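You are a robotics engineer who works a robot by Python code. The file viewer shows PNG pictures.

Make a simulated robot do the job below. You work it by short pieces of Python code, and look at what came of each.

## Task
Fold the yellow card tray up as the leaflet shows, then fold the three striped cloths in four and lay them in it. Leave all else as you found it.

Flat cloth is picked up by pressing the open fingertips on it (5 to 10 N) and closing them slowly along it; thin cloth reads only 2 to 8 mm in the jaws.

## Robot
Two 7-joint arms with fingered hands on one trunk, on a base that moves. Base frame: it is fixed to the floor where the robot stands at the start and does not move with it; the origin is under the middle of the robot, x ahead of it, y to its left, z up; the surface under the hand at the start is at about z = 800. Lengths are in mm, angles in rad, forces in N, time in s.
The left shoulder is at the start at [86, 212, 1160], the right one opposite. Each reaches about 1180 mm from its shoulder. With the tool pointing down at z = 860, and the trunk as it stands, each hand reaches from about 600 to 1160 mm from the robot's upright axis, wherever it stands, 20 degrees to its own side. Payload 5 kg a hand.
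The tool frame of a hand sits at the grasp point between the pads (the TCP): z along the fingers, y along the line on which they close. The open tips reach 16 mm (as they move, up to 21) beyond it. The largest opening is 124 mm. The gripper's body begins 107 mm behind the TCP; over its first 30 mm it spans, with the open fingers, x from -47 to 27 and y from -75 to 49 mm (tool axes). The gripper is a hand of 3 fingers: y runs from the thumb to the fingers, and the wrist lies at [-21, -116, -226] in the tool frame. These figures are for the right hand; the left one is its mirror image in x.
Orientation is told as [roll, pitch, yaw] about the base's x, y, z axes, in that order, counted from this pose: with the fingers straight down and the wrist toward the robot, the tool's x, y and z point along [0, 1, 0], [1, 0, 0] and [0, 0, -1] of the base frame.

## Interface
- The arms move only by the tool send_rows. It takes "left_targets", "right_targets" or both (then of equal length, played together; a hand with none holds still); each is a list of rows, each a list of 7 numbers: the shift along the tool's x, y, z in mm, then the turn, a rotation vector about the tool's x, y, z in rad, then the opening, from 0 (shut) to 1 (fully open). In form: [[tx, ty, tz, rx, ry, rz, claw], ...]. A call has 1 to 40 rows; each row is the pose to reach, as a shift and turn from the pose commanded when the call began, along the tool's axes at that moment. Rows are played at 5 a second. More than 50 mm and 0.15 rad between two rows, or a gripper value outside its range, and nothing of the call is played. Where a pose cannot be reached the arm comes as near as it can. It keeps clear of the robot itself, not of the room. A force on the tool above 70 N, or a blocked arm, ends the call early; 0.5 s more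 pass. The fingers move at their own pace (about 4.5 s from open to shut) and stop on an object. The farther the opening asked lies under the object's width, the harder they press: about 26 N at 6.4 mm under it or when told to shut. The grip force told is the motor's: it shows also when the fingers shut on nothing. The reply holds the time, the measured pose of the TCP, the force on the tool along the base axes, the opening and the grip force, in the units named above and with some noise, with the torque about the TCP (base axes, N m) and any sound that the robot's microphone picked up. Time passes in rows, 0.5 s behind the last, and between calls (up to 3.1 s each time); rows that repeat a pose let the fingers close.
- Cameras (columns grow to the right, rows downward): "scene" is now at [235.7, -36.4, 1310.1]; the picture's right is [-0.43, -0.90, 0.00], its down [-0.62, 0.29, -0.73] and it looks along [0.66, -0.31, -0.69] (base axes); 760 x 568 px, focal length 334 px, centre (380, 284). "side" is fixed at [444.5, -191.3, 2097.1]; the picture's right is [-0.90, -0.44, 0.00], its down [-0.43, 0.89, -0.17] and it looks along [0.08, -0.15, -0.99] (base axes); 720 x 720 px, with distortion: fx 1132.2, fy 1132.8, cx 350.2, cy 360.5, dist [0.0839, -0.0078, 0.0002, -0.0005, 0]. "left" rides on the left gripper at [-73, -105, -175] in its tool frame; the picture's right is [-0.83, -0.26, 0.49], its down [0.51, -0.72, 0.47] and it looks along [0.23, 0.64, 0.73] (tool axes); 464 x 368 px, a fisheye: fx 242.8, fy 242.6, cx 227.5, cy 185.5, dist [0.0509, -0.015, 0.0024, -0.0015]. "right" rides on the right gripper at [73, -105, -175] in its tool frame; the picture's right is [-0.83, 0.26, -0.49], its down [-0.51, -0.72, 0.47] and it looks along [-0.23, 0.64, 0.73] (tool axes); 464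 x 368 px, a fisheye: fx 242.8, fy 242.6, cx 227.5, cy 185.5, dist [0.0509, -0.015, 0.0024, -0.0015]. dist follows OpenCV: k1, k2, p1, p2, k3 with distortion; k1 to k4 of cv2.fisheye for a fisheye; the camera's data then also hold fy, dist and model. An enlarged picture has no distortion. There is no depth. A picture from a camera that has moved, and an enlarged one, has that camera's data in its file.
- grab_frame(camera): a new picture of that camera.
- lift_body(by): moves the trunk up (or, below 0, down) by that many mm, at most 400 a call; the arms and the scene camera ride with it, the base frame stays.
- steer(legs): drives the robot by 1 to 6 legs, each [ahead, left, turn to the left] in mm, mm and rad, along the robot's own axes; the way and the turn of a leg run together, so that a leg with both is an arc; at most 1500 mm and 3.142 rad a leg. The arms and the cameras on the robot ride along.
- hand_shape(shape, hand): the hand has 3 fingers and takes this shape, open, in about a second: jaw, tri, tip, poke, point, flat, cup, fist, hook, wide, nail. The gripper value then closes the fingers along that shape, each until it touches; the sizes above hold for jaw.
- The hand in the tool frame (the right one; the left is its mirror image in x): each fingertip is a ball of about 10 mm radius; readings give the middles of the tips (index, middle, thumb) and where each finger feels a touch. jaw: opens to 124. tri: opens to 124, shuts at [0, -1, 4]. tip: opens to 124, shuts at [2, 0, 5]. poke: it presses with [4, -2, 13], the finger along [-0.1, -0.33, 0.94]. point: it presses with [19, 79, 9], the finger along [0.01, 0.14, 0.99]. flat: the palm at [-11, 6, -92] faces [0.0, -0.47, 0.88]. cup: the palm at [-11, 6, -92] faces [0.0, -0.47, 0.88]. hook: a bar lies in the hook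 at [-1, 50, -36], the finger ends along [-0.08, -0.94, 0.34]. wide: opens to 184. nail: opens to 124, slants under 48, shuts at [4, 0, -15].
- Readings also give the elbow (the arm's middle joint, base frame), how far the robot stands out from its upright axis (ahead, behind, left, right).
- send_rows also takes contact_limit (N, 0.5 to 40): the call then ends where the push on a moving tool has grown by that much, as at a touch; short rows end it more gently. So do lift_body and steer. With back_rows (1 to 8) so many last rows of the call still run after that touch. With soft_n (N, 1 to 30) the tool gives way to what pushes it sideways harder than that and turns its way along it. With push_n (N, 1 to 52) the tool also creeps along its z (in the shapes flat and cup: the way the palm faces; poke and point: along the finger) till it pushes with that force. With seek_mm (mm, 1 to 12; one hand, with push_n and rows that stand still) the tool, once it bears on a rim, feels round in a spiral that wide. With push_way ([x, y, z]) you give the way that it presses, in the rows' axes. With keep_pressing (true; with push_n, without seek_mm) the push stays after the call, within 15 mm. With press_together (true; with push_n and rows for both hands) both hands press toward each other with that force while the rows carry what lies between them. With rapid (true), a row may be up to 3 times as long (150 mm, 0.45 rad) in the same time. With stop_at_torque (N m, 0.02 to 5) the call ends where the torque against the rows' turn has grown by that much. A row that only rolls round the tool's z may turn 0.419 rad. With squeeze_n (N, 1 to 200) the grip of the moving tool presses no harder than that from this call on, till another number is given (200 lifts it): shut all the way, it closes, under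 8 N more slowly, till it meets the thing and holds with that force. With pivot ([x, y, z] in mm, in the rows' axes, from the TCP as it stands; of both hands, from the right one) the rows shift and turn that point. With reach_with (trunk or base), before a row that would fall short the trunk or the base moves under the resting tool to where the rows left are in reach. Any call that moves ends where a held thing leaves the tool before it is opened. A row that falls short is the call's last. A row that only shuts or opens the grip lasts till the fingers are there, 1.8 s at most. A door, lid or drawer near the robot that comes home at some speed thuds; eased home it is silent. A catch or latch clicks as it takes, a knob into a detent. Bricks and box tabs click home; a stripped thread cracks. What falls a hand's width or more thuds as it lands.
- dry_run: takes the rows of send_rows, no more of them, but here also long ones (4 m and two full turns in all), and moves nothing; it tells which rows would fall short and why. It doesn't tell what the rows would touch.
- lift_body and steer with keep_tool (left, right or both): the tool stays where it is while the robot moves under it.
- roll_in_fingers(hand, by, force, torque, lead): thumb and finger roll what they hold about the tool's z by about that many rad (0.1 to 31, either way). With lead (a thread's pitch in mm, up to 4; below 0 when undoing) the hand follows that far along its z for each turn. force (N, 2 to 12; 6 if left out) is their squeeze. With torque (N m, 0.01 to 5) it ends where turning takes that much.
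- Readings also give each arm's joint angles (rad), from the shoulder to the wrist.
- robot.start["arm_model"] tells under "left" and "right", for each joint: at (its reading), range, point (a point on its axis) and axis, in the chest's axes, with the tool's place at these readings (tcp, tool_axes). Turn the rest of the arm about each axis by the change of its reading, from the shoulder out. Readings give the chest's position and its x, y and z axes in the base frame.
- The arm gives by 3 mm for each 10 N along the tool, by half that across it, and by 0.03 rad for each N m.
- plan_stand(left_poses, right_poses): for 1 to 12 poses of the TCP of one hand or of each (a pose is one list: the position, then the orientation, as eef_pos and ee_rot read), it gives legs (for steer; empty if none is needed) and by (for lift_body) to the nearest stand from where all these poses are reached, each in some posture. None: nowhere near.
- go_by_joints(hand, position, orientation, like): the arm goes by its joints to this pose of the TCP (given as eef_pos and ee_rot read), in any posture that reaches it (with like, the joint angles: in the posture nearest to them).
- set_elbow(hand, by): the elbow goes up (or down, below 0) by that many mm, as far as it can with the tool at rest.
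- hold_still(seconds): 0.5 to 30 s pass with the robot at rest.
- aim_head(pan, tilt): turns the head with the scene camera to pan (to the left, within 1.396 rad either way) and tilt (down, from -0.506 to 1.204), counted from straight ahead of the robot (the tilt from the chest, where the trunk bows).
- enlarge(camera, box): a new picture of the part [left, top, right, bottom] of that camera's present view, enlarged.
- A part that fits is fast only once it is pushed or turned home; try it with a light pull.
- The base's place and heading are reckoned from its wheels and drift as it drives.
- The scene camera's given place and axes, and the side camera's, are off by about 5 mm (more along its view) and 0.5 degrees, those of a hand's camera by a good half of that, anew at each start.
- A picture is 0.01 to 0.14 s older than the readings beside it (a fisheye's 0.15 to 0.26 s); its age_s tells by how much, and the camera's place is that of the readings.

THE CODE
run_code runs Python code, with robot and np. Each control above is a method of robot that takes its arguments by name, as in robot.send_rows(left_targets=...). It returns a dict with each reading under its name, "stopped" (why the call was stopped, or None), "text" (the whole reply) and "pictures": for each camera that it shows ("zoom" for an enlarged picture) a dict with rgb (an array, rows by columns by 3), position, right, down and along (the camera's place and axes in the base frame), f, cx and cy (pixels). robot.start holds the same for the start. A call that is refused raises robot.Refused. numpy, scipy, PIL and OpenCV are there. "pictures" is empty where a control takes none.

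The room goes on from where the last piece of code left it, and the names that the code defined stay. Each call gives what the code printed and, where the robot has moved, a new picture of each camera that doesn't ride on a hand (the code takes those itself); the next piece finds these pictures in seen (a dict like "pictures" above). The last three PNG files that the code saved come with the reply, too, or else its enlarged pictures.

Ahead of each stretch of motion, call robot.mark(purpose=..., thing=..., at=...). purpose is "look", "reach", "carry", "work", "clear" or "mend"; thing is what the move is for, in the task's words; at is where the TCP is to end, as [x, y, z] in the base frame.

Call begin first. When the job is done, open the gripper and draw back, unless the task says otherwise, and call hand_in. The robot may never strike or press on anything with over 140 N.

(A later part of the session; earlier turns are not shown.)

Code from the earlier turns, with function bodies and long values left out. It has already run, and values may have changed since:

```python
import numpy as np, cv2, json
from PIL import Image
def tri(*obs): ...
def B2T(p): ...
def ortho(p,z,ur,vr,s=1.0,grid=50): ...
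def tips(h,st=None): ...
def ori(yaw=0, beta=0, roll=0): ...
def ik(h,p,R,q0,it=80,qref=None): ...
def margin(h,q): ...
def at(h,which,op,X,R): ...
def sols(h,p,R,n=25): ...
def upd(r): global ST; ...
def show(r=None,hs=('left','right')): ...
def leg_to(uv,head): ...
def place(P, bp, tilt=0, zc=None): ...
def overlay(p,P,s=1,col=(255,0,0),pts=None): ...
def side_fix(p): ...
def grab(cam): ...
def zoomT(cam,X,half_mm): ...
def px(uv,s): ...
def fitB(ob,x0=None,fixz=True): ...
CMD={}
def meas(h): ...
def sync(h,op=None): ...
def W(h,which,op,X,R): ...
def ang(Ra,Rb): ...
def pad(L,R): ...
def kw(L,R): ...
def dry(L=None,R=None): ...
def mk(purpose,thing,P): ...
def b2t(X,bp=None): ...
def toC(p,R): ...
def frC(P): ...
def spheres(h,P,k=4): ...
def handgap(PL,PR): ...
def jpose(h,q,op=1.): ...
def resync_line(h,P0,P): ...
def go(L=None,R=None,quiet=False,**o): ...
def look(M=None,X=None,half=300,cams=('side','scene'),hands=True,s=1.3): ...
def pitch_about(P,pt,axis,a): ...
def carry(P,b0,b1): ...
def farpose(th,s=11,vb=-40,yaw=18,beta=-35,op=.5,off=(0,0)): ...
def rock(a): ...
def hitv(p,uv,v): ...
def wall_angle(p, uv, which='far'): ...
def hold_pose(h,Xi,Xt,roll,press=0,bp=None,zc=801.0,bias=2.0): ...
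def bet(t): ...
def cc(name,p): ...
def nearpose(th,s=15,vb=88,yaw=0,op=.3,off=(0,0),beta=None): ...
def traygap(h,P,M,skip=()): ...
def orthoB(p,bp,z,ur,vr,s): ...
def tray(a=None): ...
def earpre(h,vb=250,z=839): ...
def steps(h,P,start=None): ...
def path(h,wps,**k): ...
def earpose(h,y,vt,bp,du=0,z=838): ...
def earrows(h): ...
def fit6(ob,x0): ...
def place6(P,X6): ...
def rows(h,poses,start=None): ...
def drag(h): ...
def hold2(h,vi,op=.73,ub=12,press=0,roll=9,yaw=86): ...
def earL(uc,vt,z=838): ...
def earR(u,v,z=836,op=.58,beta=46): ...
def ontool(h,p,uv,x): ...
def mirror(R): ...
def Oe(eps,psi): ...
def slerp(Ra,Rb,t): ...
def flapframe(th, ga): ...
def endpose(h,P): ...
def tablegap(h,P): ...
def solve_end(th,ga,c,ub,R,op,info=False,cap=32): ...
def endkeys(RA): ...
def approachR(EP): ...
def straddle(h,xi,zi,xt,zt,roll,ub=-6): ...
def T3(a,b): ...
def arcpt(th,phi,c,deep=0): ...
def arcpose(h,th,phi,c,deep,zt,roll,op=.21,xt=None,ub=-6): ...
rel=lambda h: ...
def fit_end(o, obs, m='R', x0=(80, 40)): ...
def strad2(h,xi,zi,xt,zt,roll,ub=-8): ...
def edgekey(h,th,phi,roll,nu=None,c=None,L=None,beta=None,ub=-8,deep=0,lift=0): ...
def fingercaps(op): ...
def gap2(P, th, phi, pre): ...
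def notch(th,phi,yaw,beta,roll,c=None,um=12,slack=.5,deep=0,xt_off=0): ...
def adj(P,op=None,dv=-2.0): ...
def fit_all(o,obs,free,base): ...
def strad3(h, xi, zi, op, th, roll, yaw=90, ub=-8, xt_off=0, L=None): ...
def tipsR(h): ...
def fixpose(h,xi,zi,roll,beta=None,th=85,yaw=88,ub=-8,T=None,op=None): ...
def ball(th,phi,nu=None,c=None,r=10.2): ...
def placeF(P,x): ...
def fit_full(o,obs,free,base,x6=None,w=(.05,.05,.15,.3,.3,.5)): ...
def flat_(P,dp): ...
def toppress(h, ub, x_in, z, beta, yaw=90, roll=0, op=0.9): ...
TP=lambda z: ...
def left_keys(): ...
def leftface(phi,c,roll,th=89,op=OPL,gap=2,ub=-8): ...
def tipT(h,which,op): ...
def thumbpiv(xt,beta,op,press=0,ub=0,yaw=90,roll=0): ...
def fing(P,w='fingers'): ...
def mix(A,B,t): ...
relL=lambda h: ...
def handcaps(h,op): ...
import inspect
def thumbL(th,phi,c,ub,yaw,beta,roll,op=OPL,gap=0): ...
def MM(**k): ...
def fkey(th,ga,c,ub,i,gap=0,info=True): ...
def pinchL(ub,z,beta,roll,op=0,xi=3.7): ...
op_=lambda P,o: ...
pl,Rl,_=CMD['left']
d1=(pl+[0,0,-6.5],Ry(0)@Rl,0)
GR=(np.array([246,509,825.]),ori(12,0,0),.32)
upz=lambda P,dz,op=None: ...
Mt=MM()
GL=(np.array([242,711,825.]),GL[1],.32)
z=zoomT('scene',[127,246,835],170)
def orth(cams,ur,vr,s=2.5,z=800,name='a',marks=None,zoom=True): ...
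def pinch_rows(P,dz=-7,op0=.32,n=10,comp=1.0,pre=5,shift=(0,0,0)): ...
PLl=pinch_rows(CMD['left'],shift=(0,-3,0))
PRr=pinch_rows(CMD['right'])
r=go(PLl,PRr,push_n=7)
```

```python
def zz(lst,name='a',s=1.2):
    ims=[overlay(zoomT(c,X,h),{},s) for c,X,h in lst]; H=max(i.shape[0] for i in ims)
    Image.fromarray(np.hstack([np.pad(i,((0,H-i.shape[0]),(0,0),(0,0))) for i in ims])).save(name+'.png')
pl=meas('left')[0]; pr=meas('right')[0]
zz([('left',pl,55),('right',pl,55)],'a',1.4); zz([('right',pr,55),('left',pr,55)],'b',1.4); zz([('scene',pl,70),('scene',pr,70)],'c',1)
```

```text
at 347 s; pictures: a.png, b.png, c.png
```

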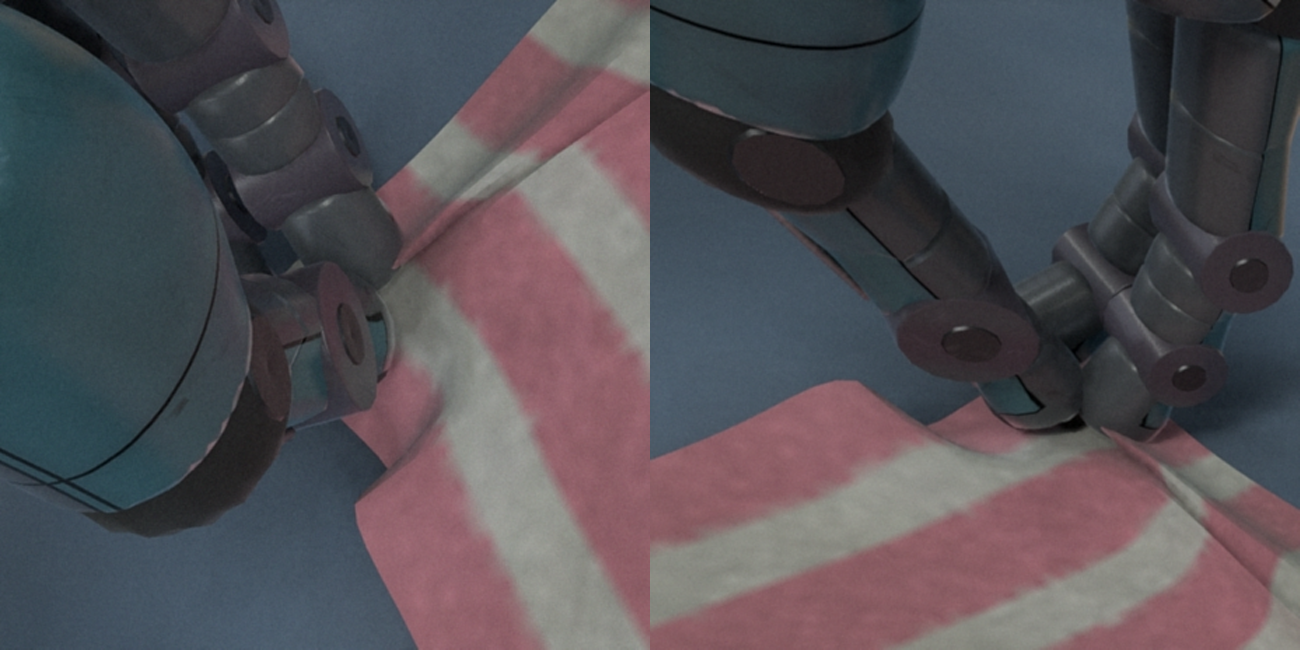

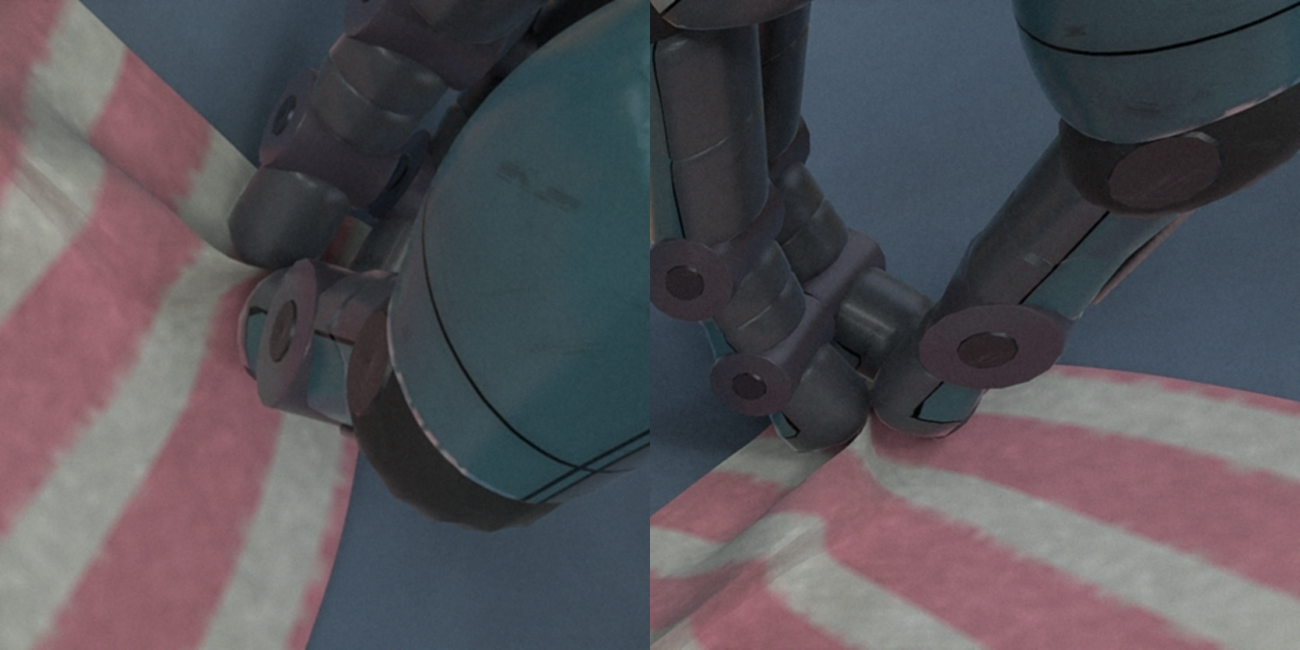

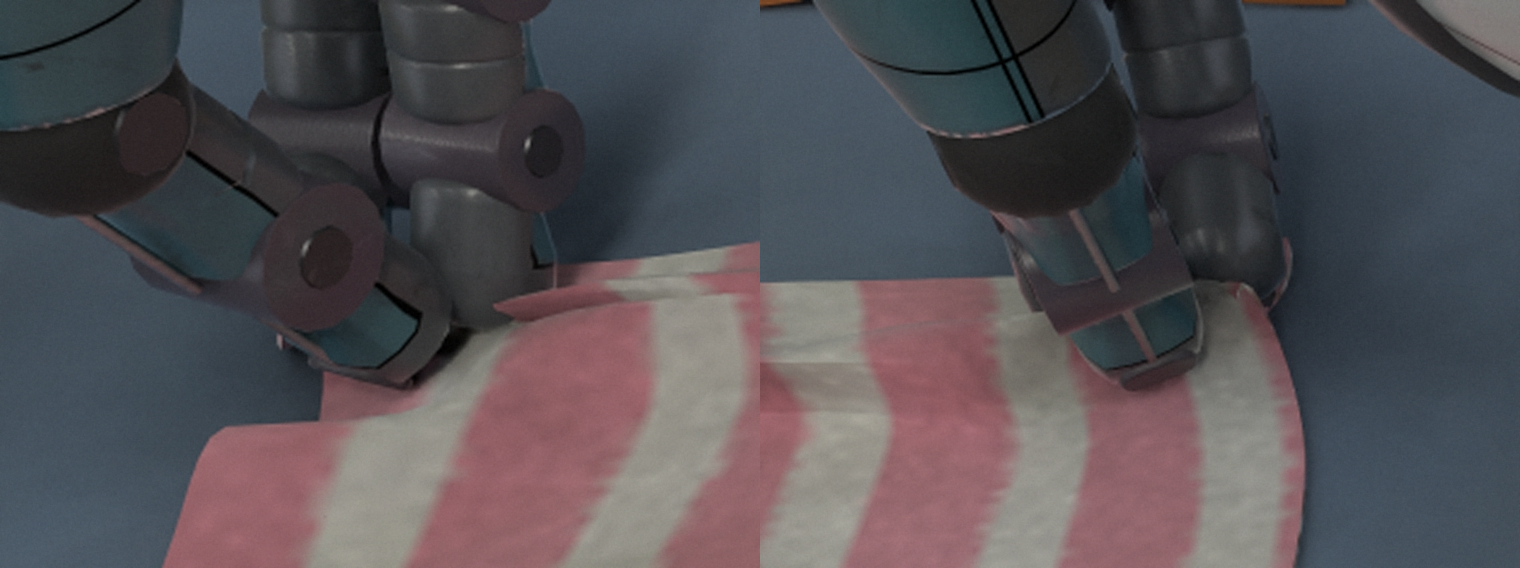

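```python
print(CMD['left'][0],CMD['right'][0])
L0_=op_(CMD['left'],0); R0_=op_(CMD['right'],0); CMD['left']=L0_; CMD['right']=R0_
PLl=path('left',[(L0_[0]+[0,-3,12],L0_[1],0),(L0_[0]+[-6,-4,38],ori(-12,4,0),0)],n=5)
PRr=path('right',[(R0_[0]+[0,2,12],R0_[1],0),(R0_[0]+[-6,2,38],ori(12,4,0),0)],n=5)
mk('work','pink striped cloth, first fold',PLl)
r=go(PLl,PRr)
o=look(None,X=[170,600,810],half=200,cams=('scene',))
```

```text
[223.13 709.36 814.  ] [227.33 506.82 813.5 ]
t 348.3 stopped None
  left T [216.21 707.49 846.5 ] rpy [  0.23  -3.38 -12.05] F [-1.25 -2.17 -0.1 ] w 0.0 g 26.3 elb [-336.  859. 1049.]
  right T [222.28 507.71 846.1 ] rpy [-0.4  -3.44 12.02] F [-0.81  0.63 -0.3 ] w 3.8 g 26.0 elb [-152.   97. 1077.]
   > left joints allow a turn about the tool's z of: [1.396, -1.92]
   > right joints allow a turn about the tool's z of: [1.047, -1.396]
at 351 s; pictures: scene, side, a.png, c.png
```

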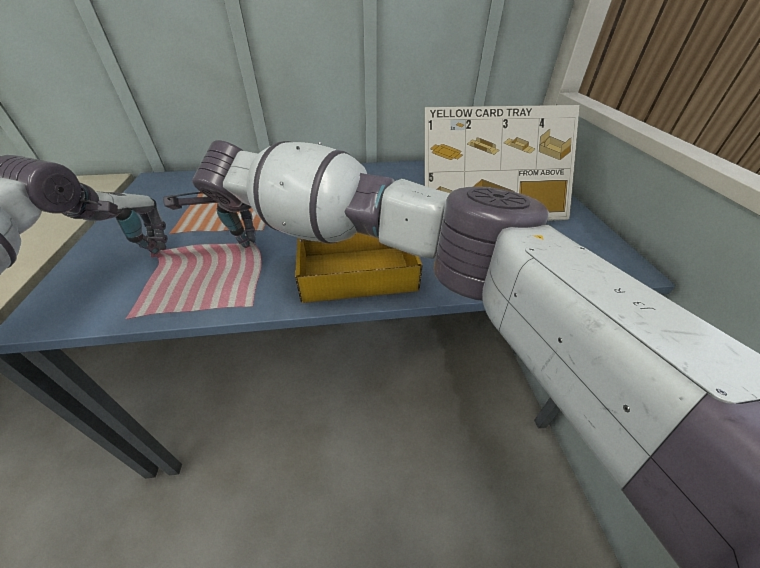

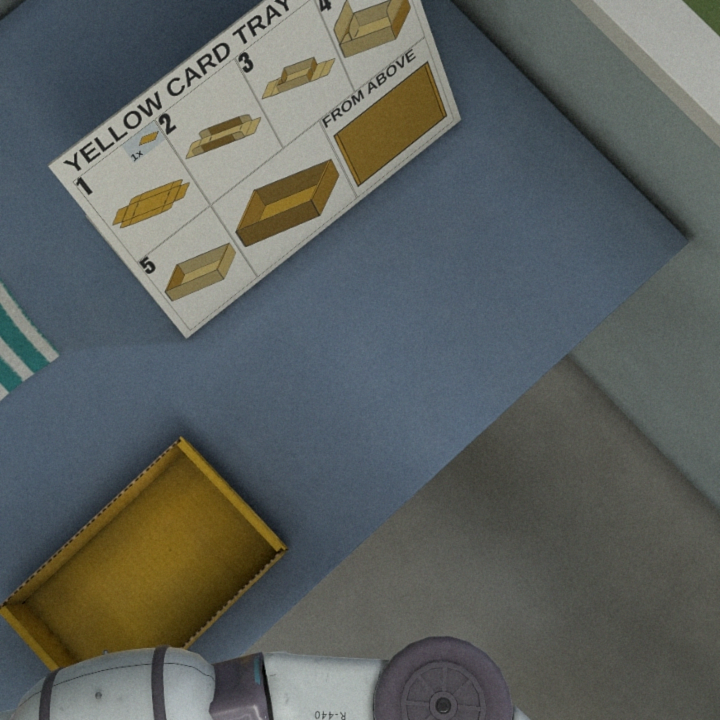

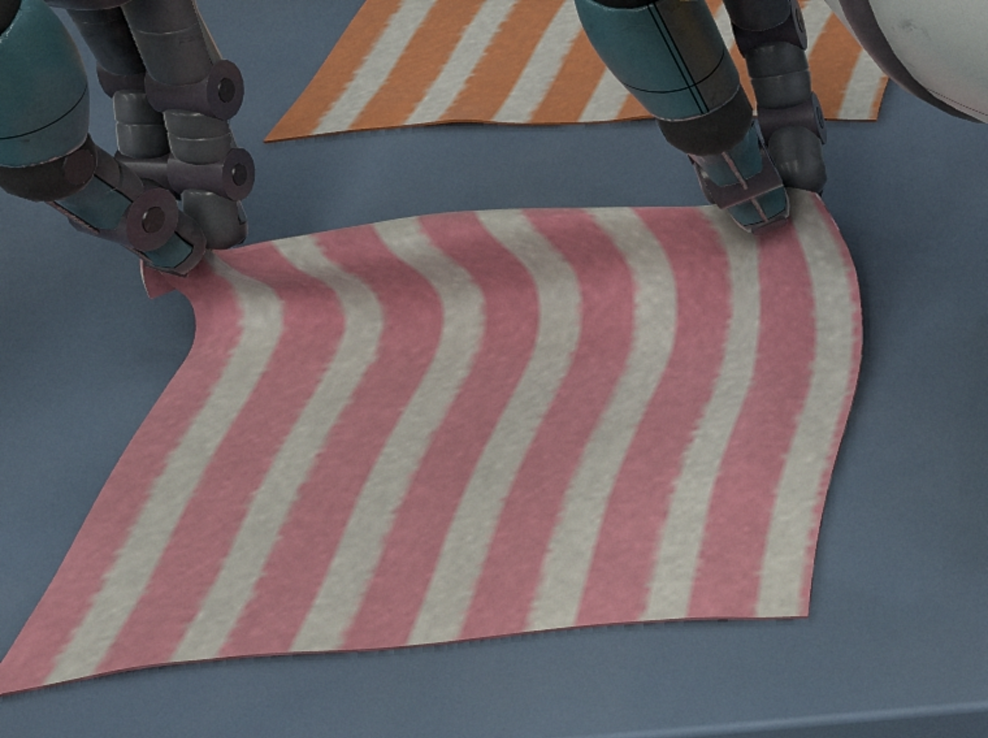

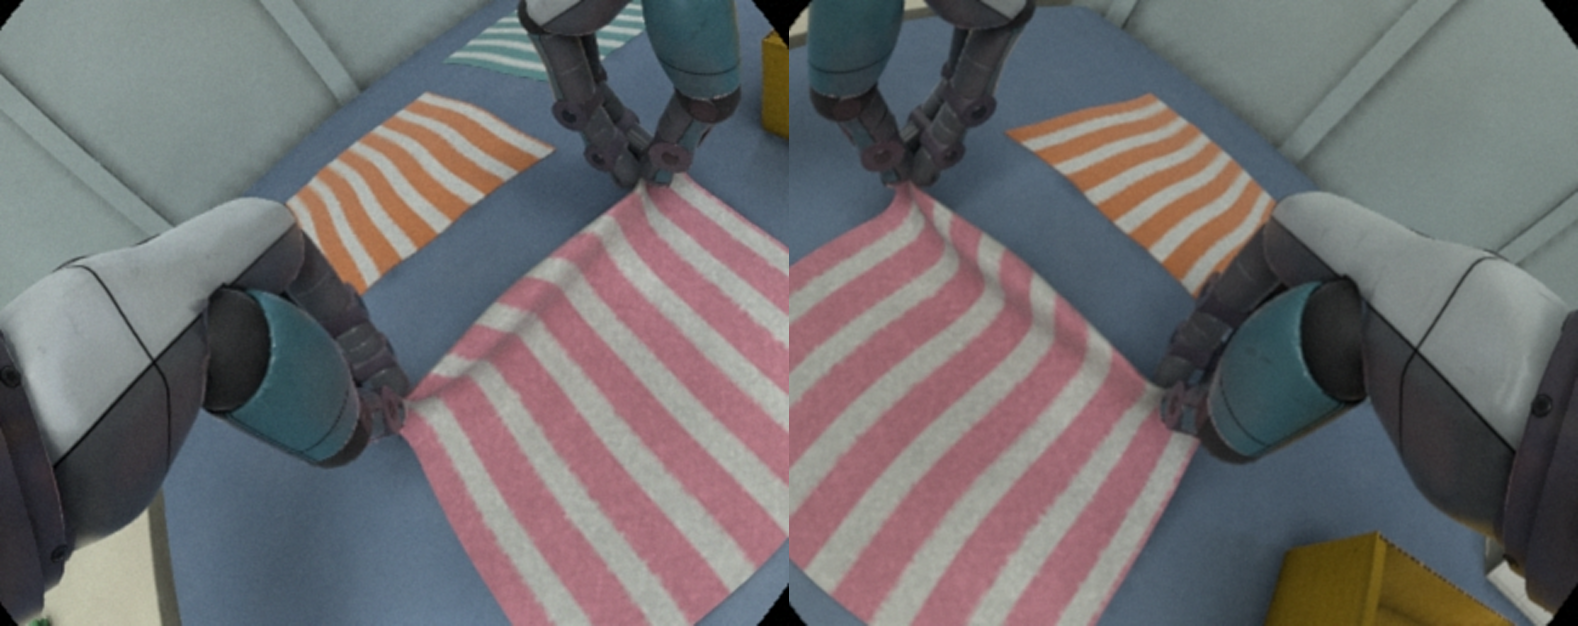

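```python
orth(['scene'],(0,330),(450,770),s=2.5,name='a')
pl=meas('left')[0]; pr=meas('right')[0]
zz([('left',pl,65),('right',pl,65)],'b',1.4); zz([('right',pr,65),('left',pr,65)],'c',1.4)
```

```text
at 359 s; pictures: a.png, b.png, c.png
```

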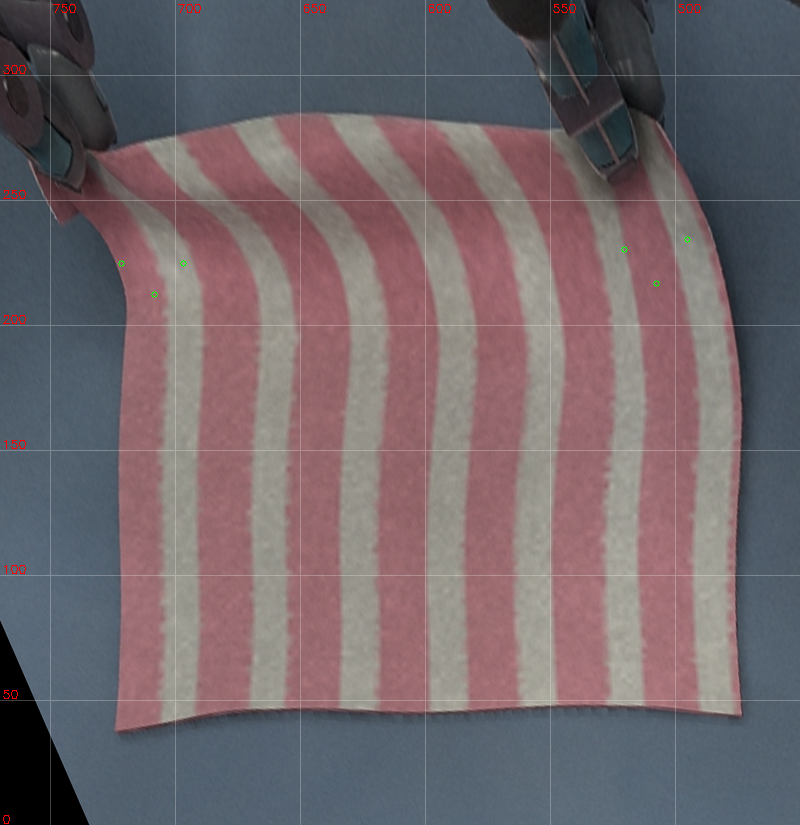

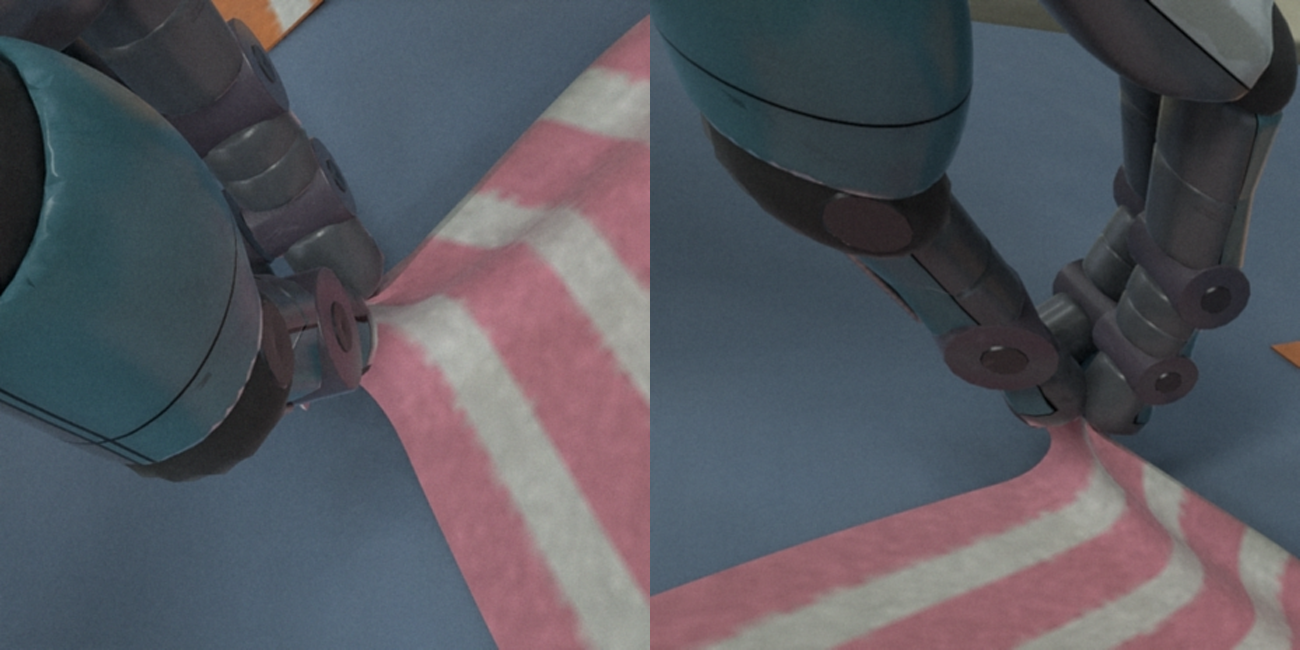

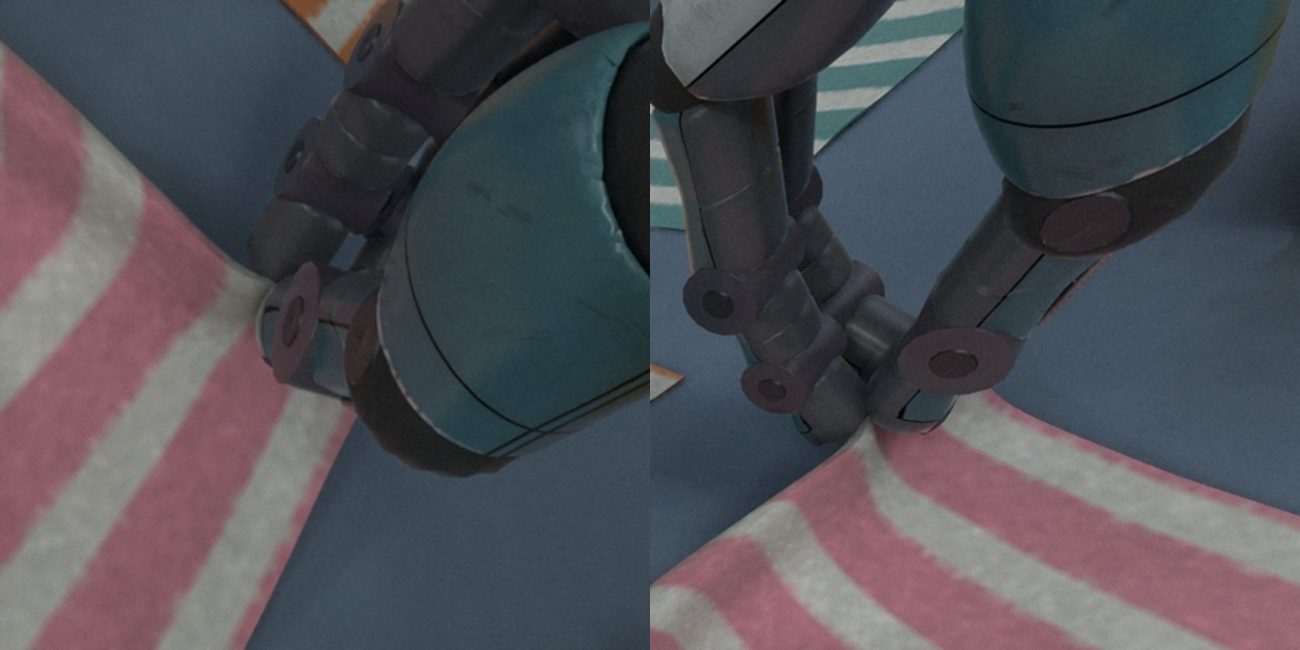

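```python
def arcw(lst,v0,v1,yaw,b0,b1):
    n=len(lst); return [(np.array([u,v0+(v1-v0)*(i+1)/n,z]),ori(yaw,b0+(b1-b0)*(i+1)/n,0),0) for i,(u,z) in enumerate(lst)]
WL=arcw([(198,874),(163,891),(120,886),(80,862),(56,837),(47,825)],705,700,-12,4,33)
WR=arcw([(202,871),(168,886),(129,881),(96,859),(74,837),(66,825)],508.5,502.5,12,4,33)
PLl=path('left',WL,n=15); PRr=path('right',WR,n=15)
print(len(PLl),len(PRr),[round(float(np.linalg.norm(a[0]-b[0]))) for a,b in zip(PLl,PRr)],tablegap('left',PLl[-1]),min(traygap('right',a,Mt)[0] for a in PRr))
mk('work','pink striped cloth, first fold',PLl)
r=go(PLl,PRr)
o=look(None,X=[110,600,810],half=200,cams=('scene',))
orth(['scene'],(0,250),(450,770),s=2.5,name='b')
```

```text
15 15 [197, 197, 197, 197, 197, 197, 197, 197, 198, 198, 198, 198, 198, 198, 198] (8.0, 'thumb3') 92.6
t 362.8 stopped None
  left T [ 46.34 701.91 820.3 ] rpy [  0.52 -32.2  -11.99] F [ 0.06 -1.93 -0.3 ] w 0.0 g 26.1 elb [-548.  956. 1060.]
  right T [ 66.26 501.52 820.  ] rpy [ -0.4  -32.43  12.24] F [-1.47  0.89  0.2 ] w 3.2 g 26.0 elb [-174.   -1. 1010.]
   > left joints allow a turn about the tool's z of: [0.175, -2.618]
   > right joints allow a turn about the tool's z of: [1.222, -3.491]
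at 363 s; pictures: scene, side, a.png, c.png, b.png
```

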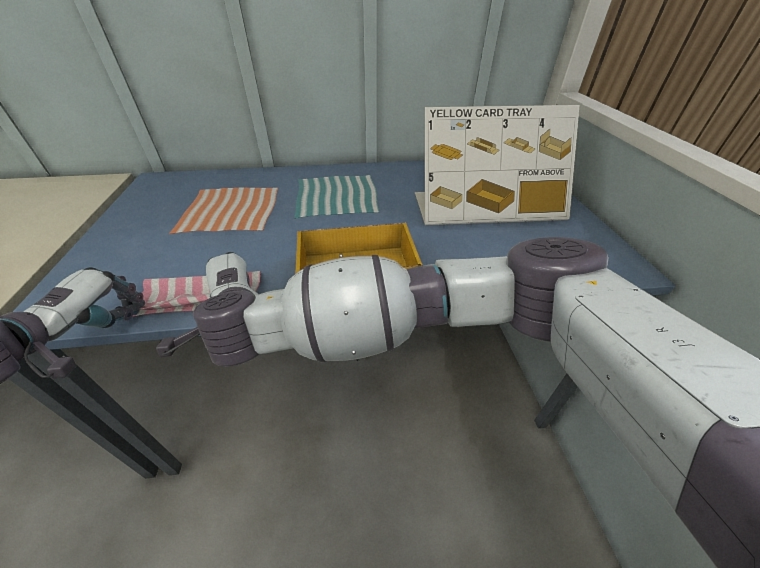

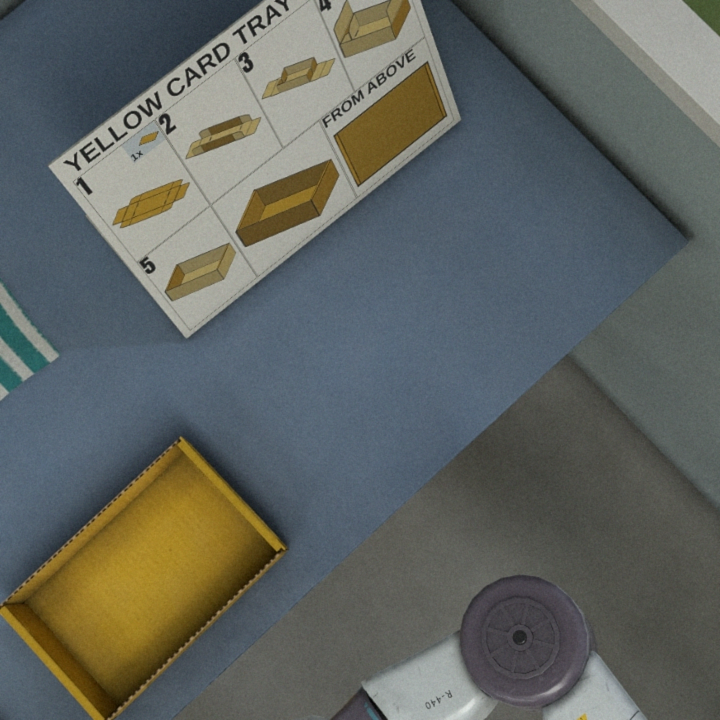

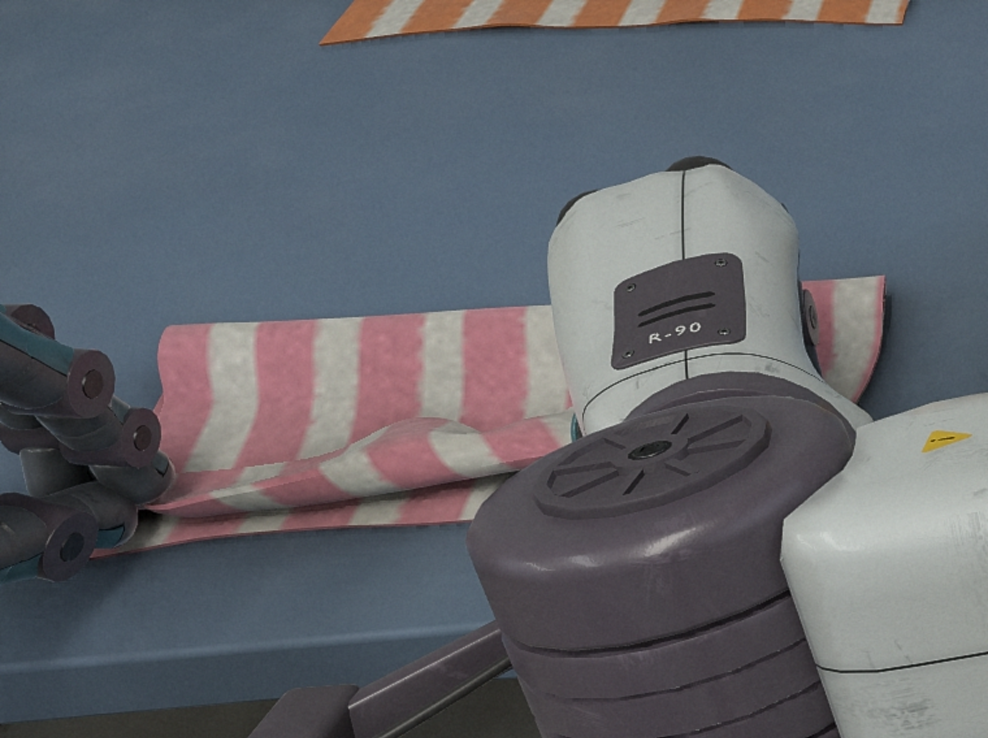

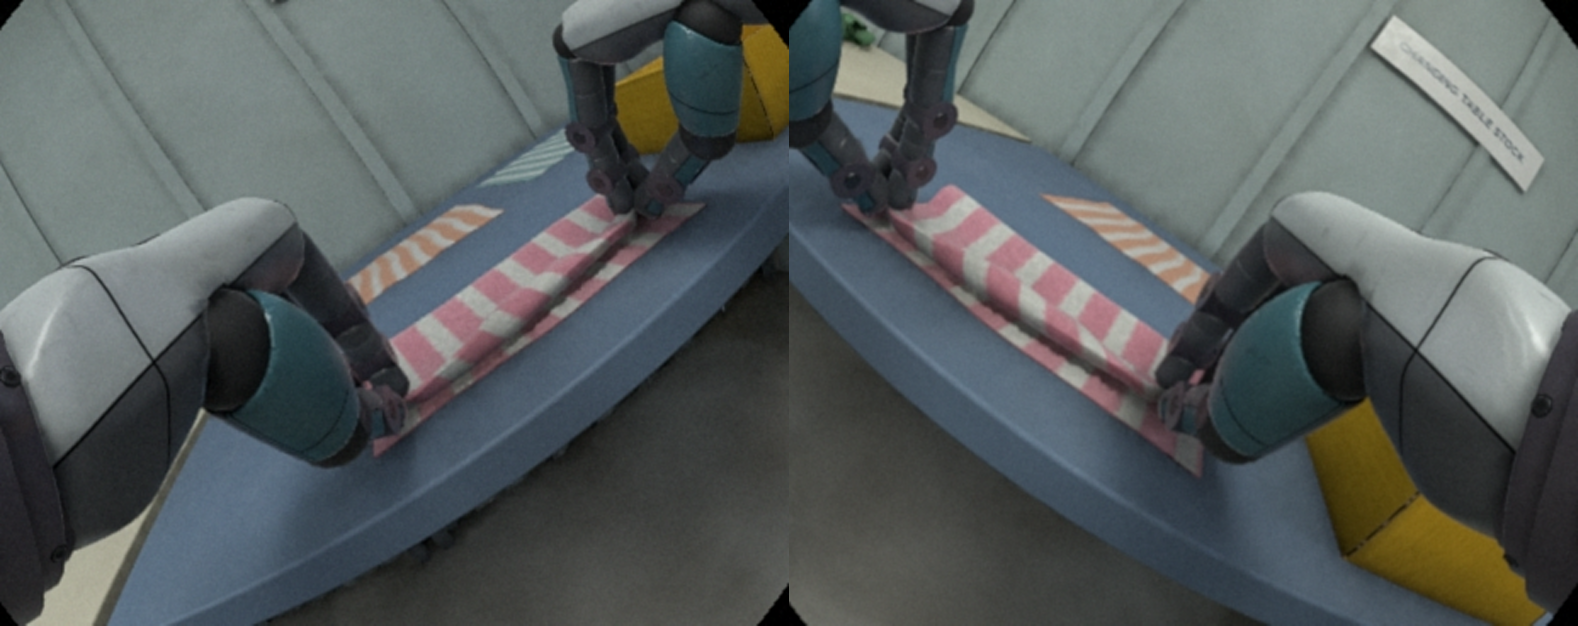

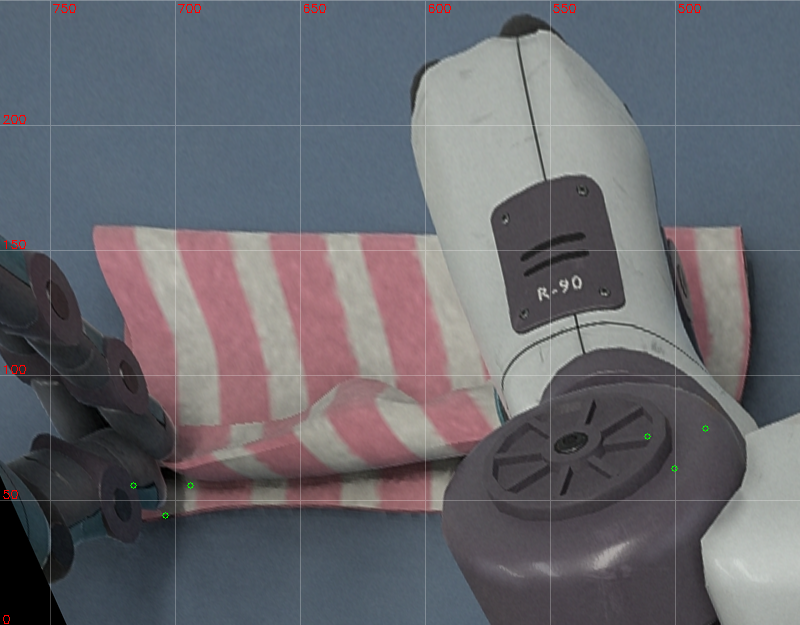

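```python
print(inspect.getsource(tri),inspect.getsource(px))
X=tri((o['scene'],px((170,325),1.3)),(o['right'],px((950-789,186),1.7))); print(X)
try: print(B2T(X[0] if isinstance(X,tuple) else X))
except Exception as e: print(e)
zz([('right',[80,660,810],90),('left',[90,540,810],90)],'a',1.6)
zz([('scene',[90,660,810],90)],'b',1.3)
```

```text
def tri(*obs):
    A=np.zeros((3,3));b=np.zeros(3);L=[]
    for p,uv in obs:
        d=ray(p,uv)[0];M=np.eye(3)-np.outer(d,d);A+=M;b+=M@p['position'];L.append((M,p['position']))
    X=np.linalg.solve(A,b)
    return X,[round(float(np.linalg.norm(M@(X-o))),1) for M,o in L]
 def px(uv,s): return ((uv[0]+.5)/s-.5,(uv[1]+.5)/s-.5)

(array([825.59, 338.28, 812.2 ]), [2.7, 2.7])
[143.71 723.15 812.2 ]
at 363 s; pictures: a.png, b.png
```

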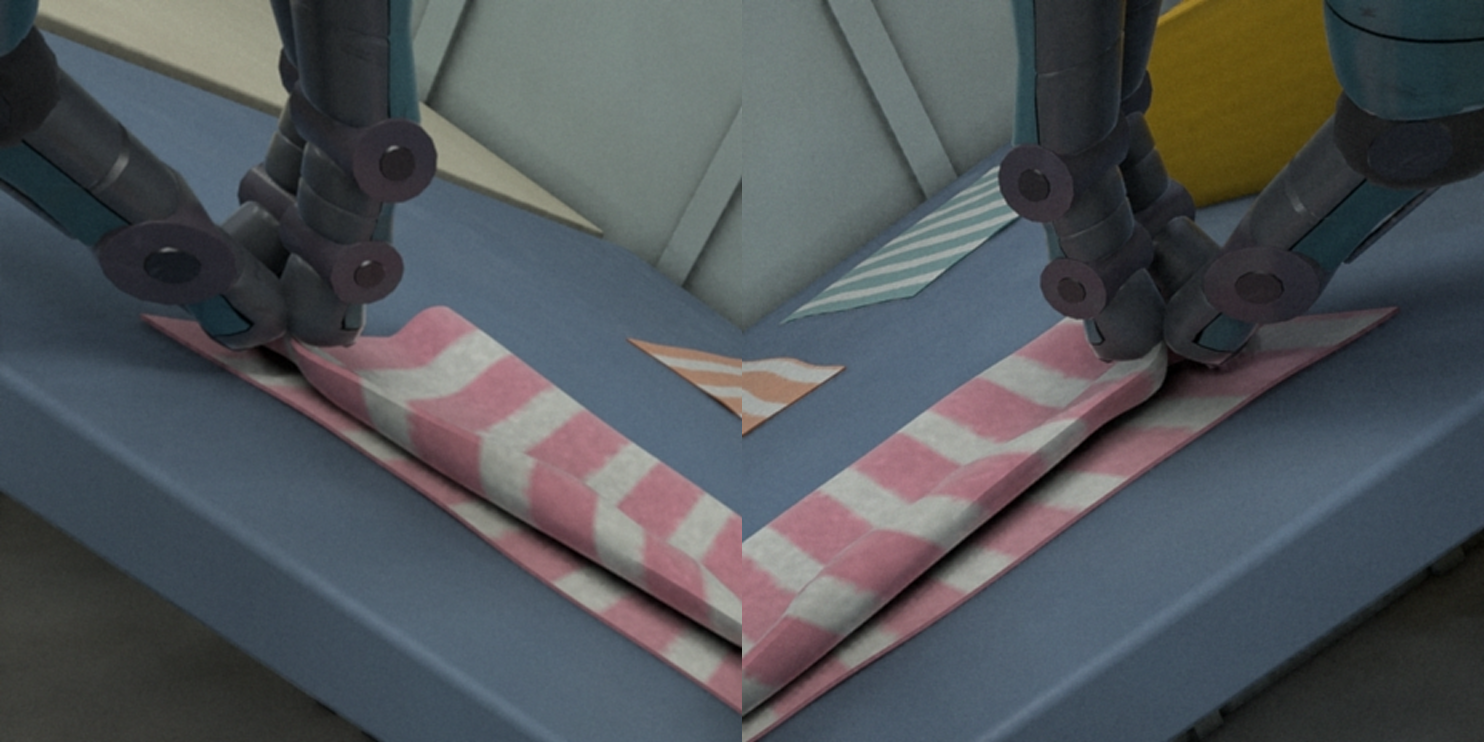

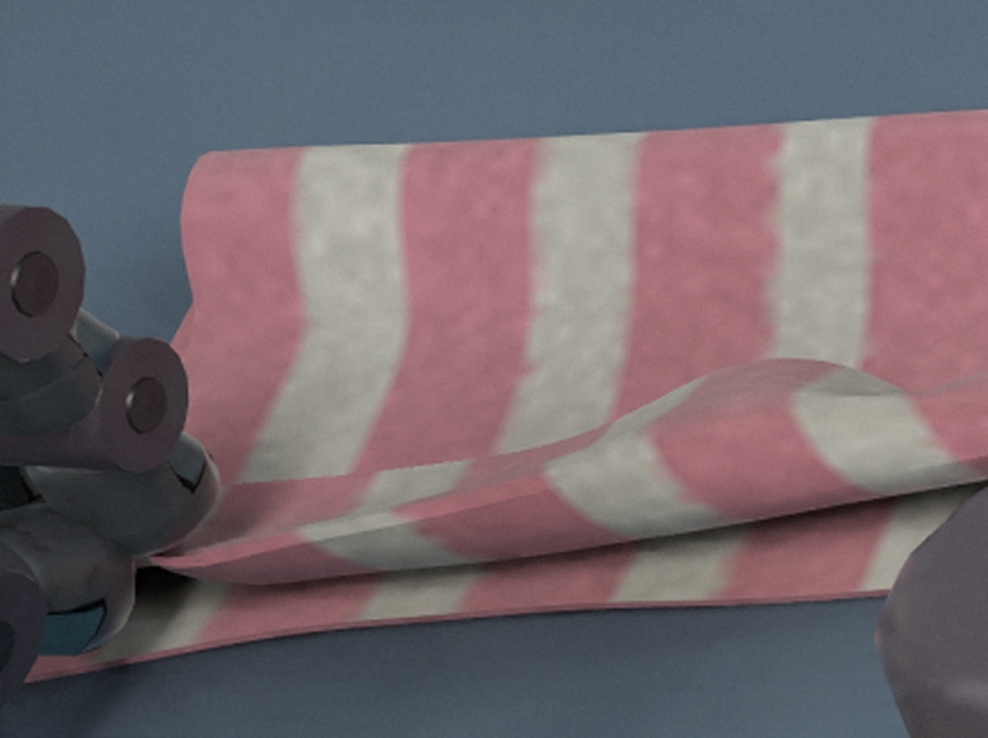

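```python
WL=[(np.array([60,700,840.]),ori(-12,28,0),0),(np.array([77,700,834.]),ori(-12,24,0),0),(np.array([78,700,825.]),ori(-12,22,0),0)]
WR=[(np.array([76,502.5,840.]),ori(12,28,0),0),(np.array([90,502.5,834.]),ori(12,24,0),0),(np.array([91,502.5,825.]),ori(12,22,0),0)]
PLl=path('left',WL,n=7); PRr=path('right',WR,n=7)
mk('work','pink striped cloth, first fold',PLl)
r=go(PLl,PRr)
zz([('right',[100,660,810],90),('left',[110,540,810],90)],'a',1.6)
orth(['scene'],(0,250),(450,770),s=2.5,name='b')
```

```text
t 365.1 stopped None
  left T [ 77.12 701.9  819.4 ] rpy [  0.11 -21.6  -11.99] F [-0.07 -1.88  0.2 ] w 0.0 g 26.2 elb [-500.  947. 1069.]
  right T [ 92.01 502.09 819.9 ] rpy [ -0.29 -21.37  11.96] F [-1.5   1.21  0.4 ] w 3.2 g 26.0 elb [-166.    9. 1030.]
   > left joints allow a turn about the tool's z of: [0.175, -2.618]
   > right joints allow a turn about the tool's z of: [1.92, -1.047]
at 368 s; pictures: scene, side, a.png, b.png
```

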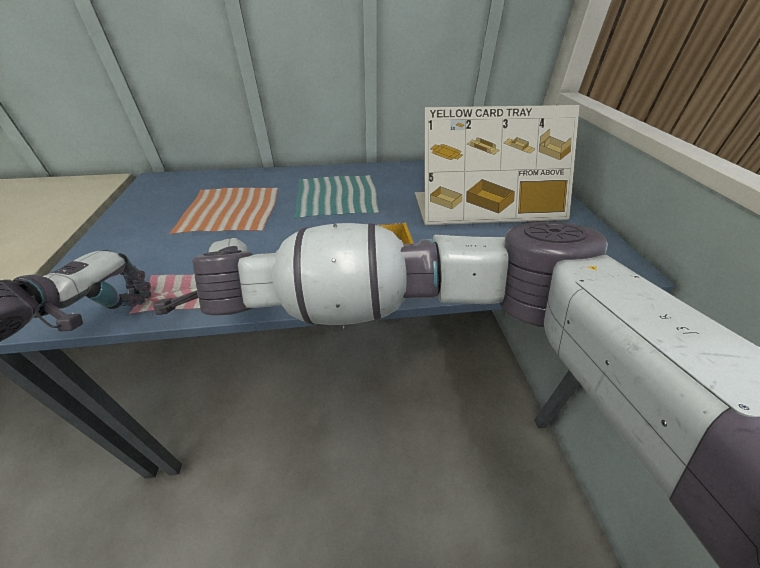

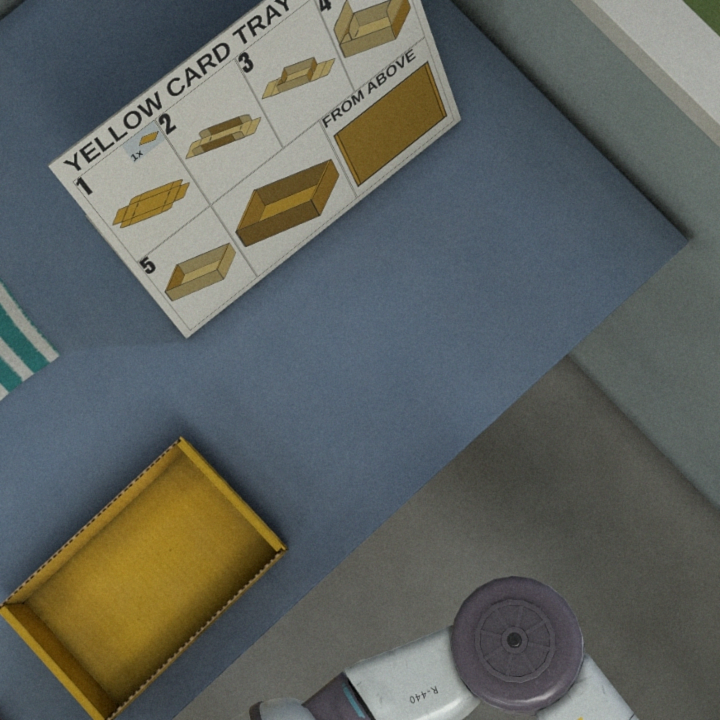

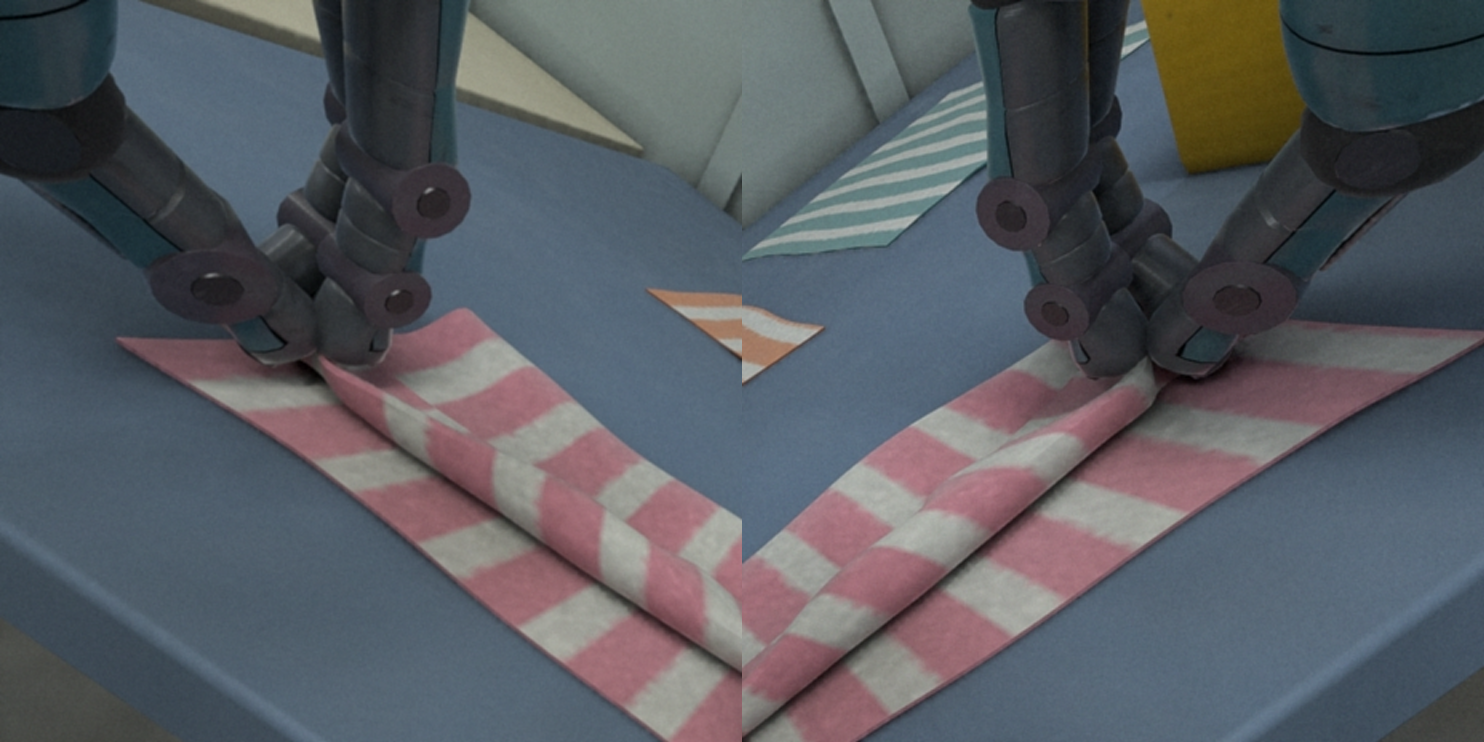

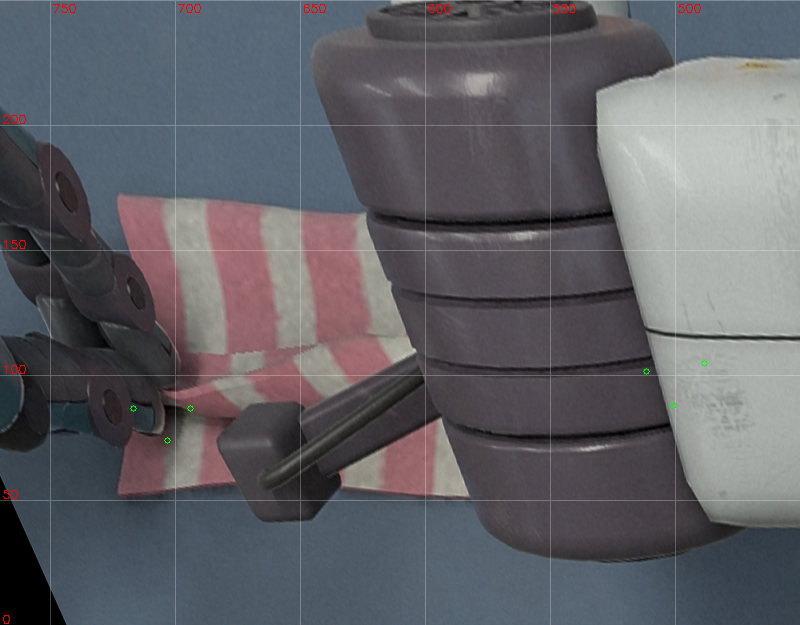

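```python
aL=(np.array([80,700,828.]),ori(-12,4,0),.36); aR=(np.array([94,502.5,828.]),ori(12,4,0),.36)
PLl=path('left',[aL],n=7); PRr=path('right',[aR],n=7)
f=lambda P:[(p,R,min(.36,.055*(i+1))) for i,(p,R,_) in enumerate(P)]
PLl,PRr=f(PLl),f(PRr)
print([tablegap('left',P)[0] for P in PLl])
mk('clear','pink striped cloth',PLl)
r=go(PLl,PRr)
print(B2T(tips('left')),B2T(tips('right')))
zz([('right',[100,660,810],100),('left',[110,540,810],100)],'a',1.6)
orth(['left','right'],(0,220),(450,770),s=2.4,name='b')
```

```text
[8.7, 8.5, 9.0, 9.9, 11.2, 12.4, 13.2]
t 370.9 stopped None
  left T [ 78.95 701.7  822.7 ] rpy [  0.11  -3.5  -11.88] F [-0.26  0.11  0.  ] w 33.9 g 0.1 elb [-447.  929. 1069.]
  right T [ 95.04 501.1  822.9 ] rpy [-0.29 -3.5  11.73] F [-0.45  0.03  0.  ] w 40.0 g 0.0 elb [-157.   31. 1055.]
   > left joints allow a turn about the tool's z of: [3.142, -2.618]
   > right joints allow a turn about the tool's z of: [2.094, -2.443]
[[105.28 687.59 819.02]
 [110.29 711.57 819.67]
 [ 51.12 707.87 816.85]] [[123.83 516.65 819.86]
 [128.61 492.22 821.17]
 [ 64.75 494.99 817.1 ]]
at 371 s; pictures: scene, side, a.png, b.png
```

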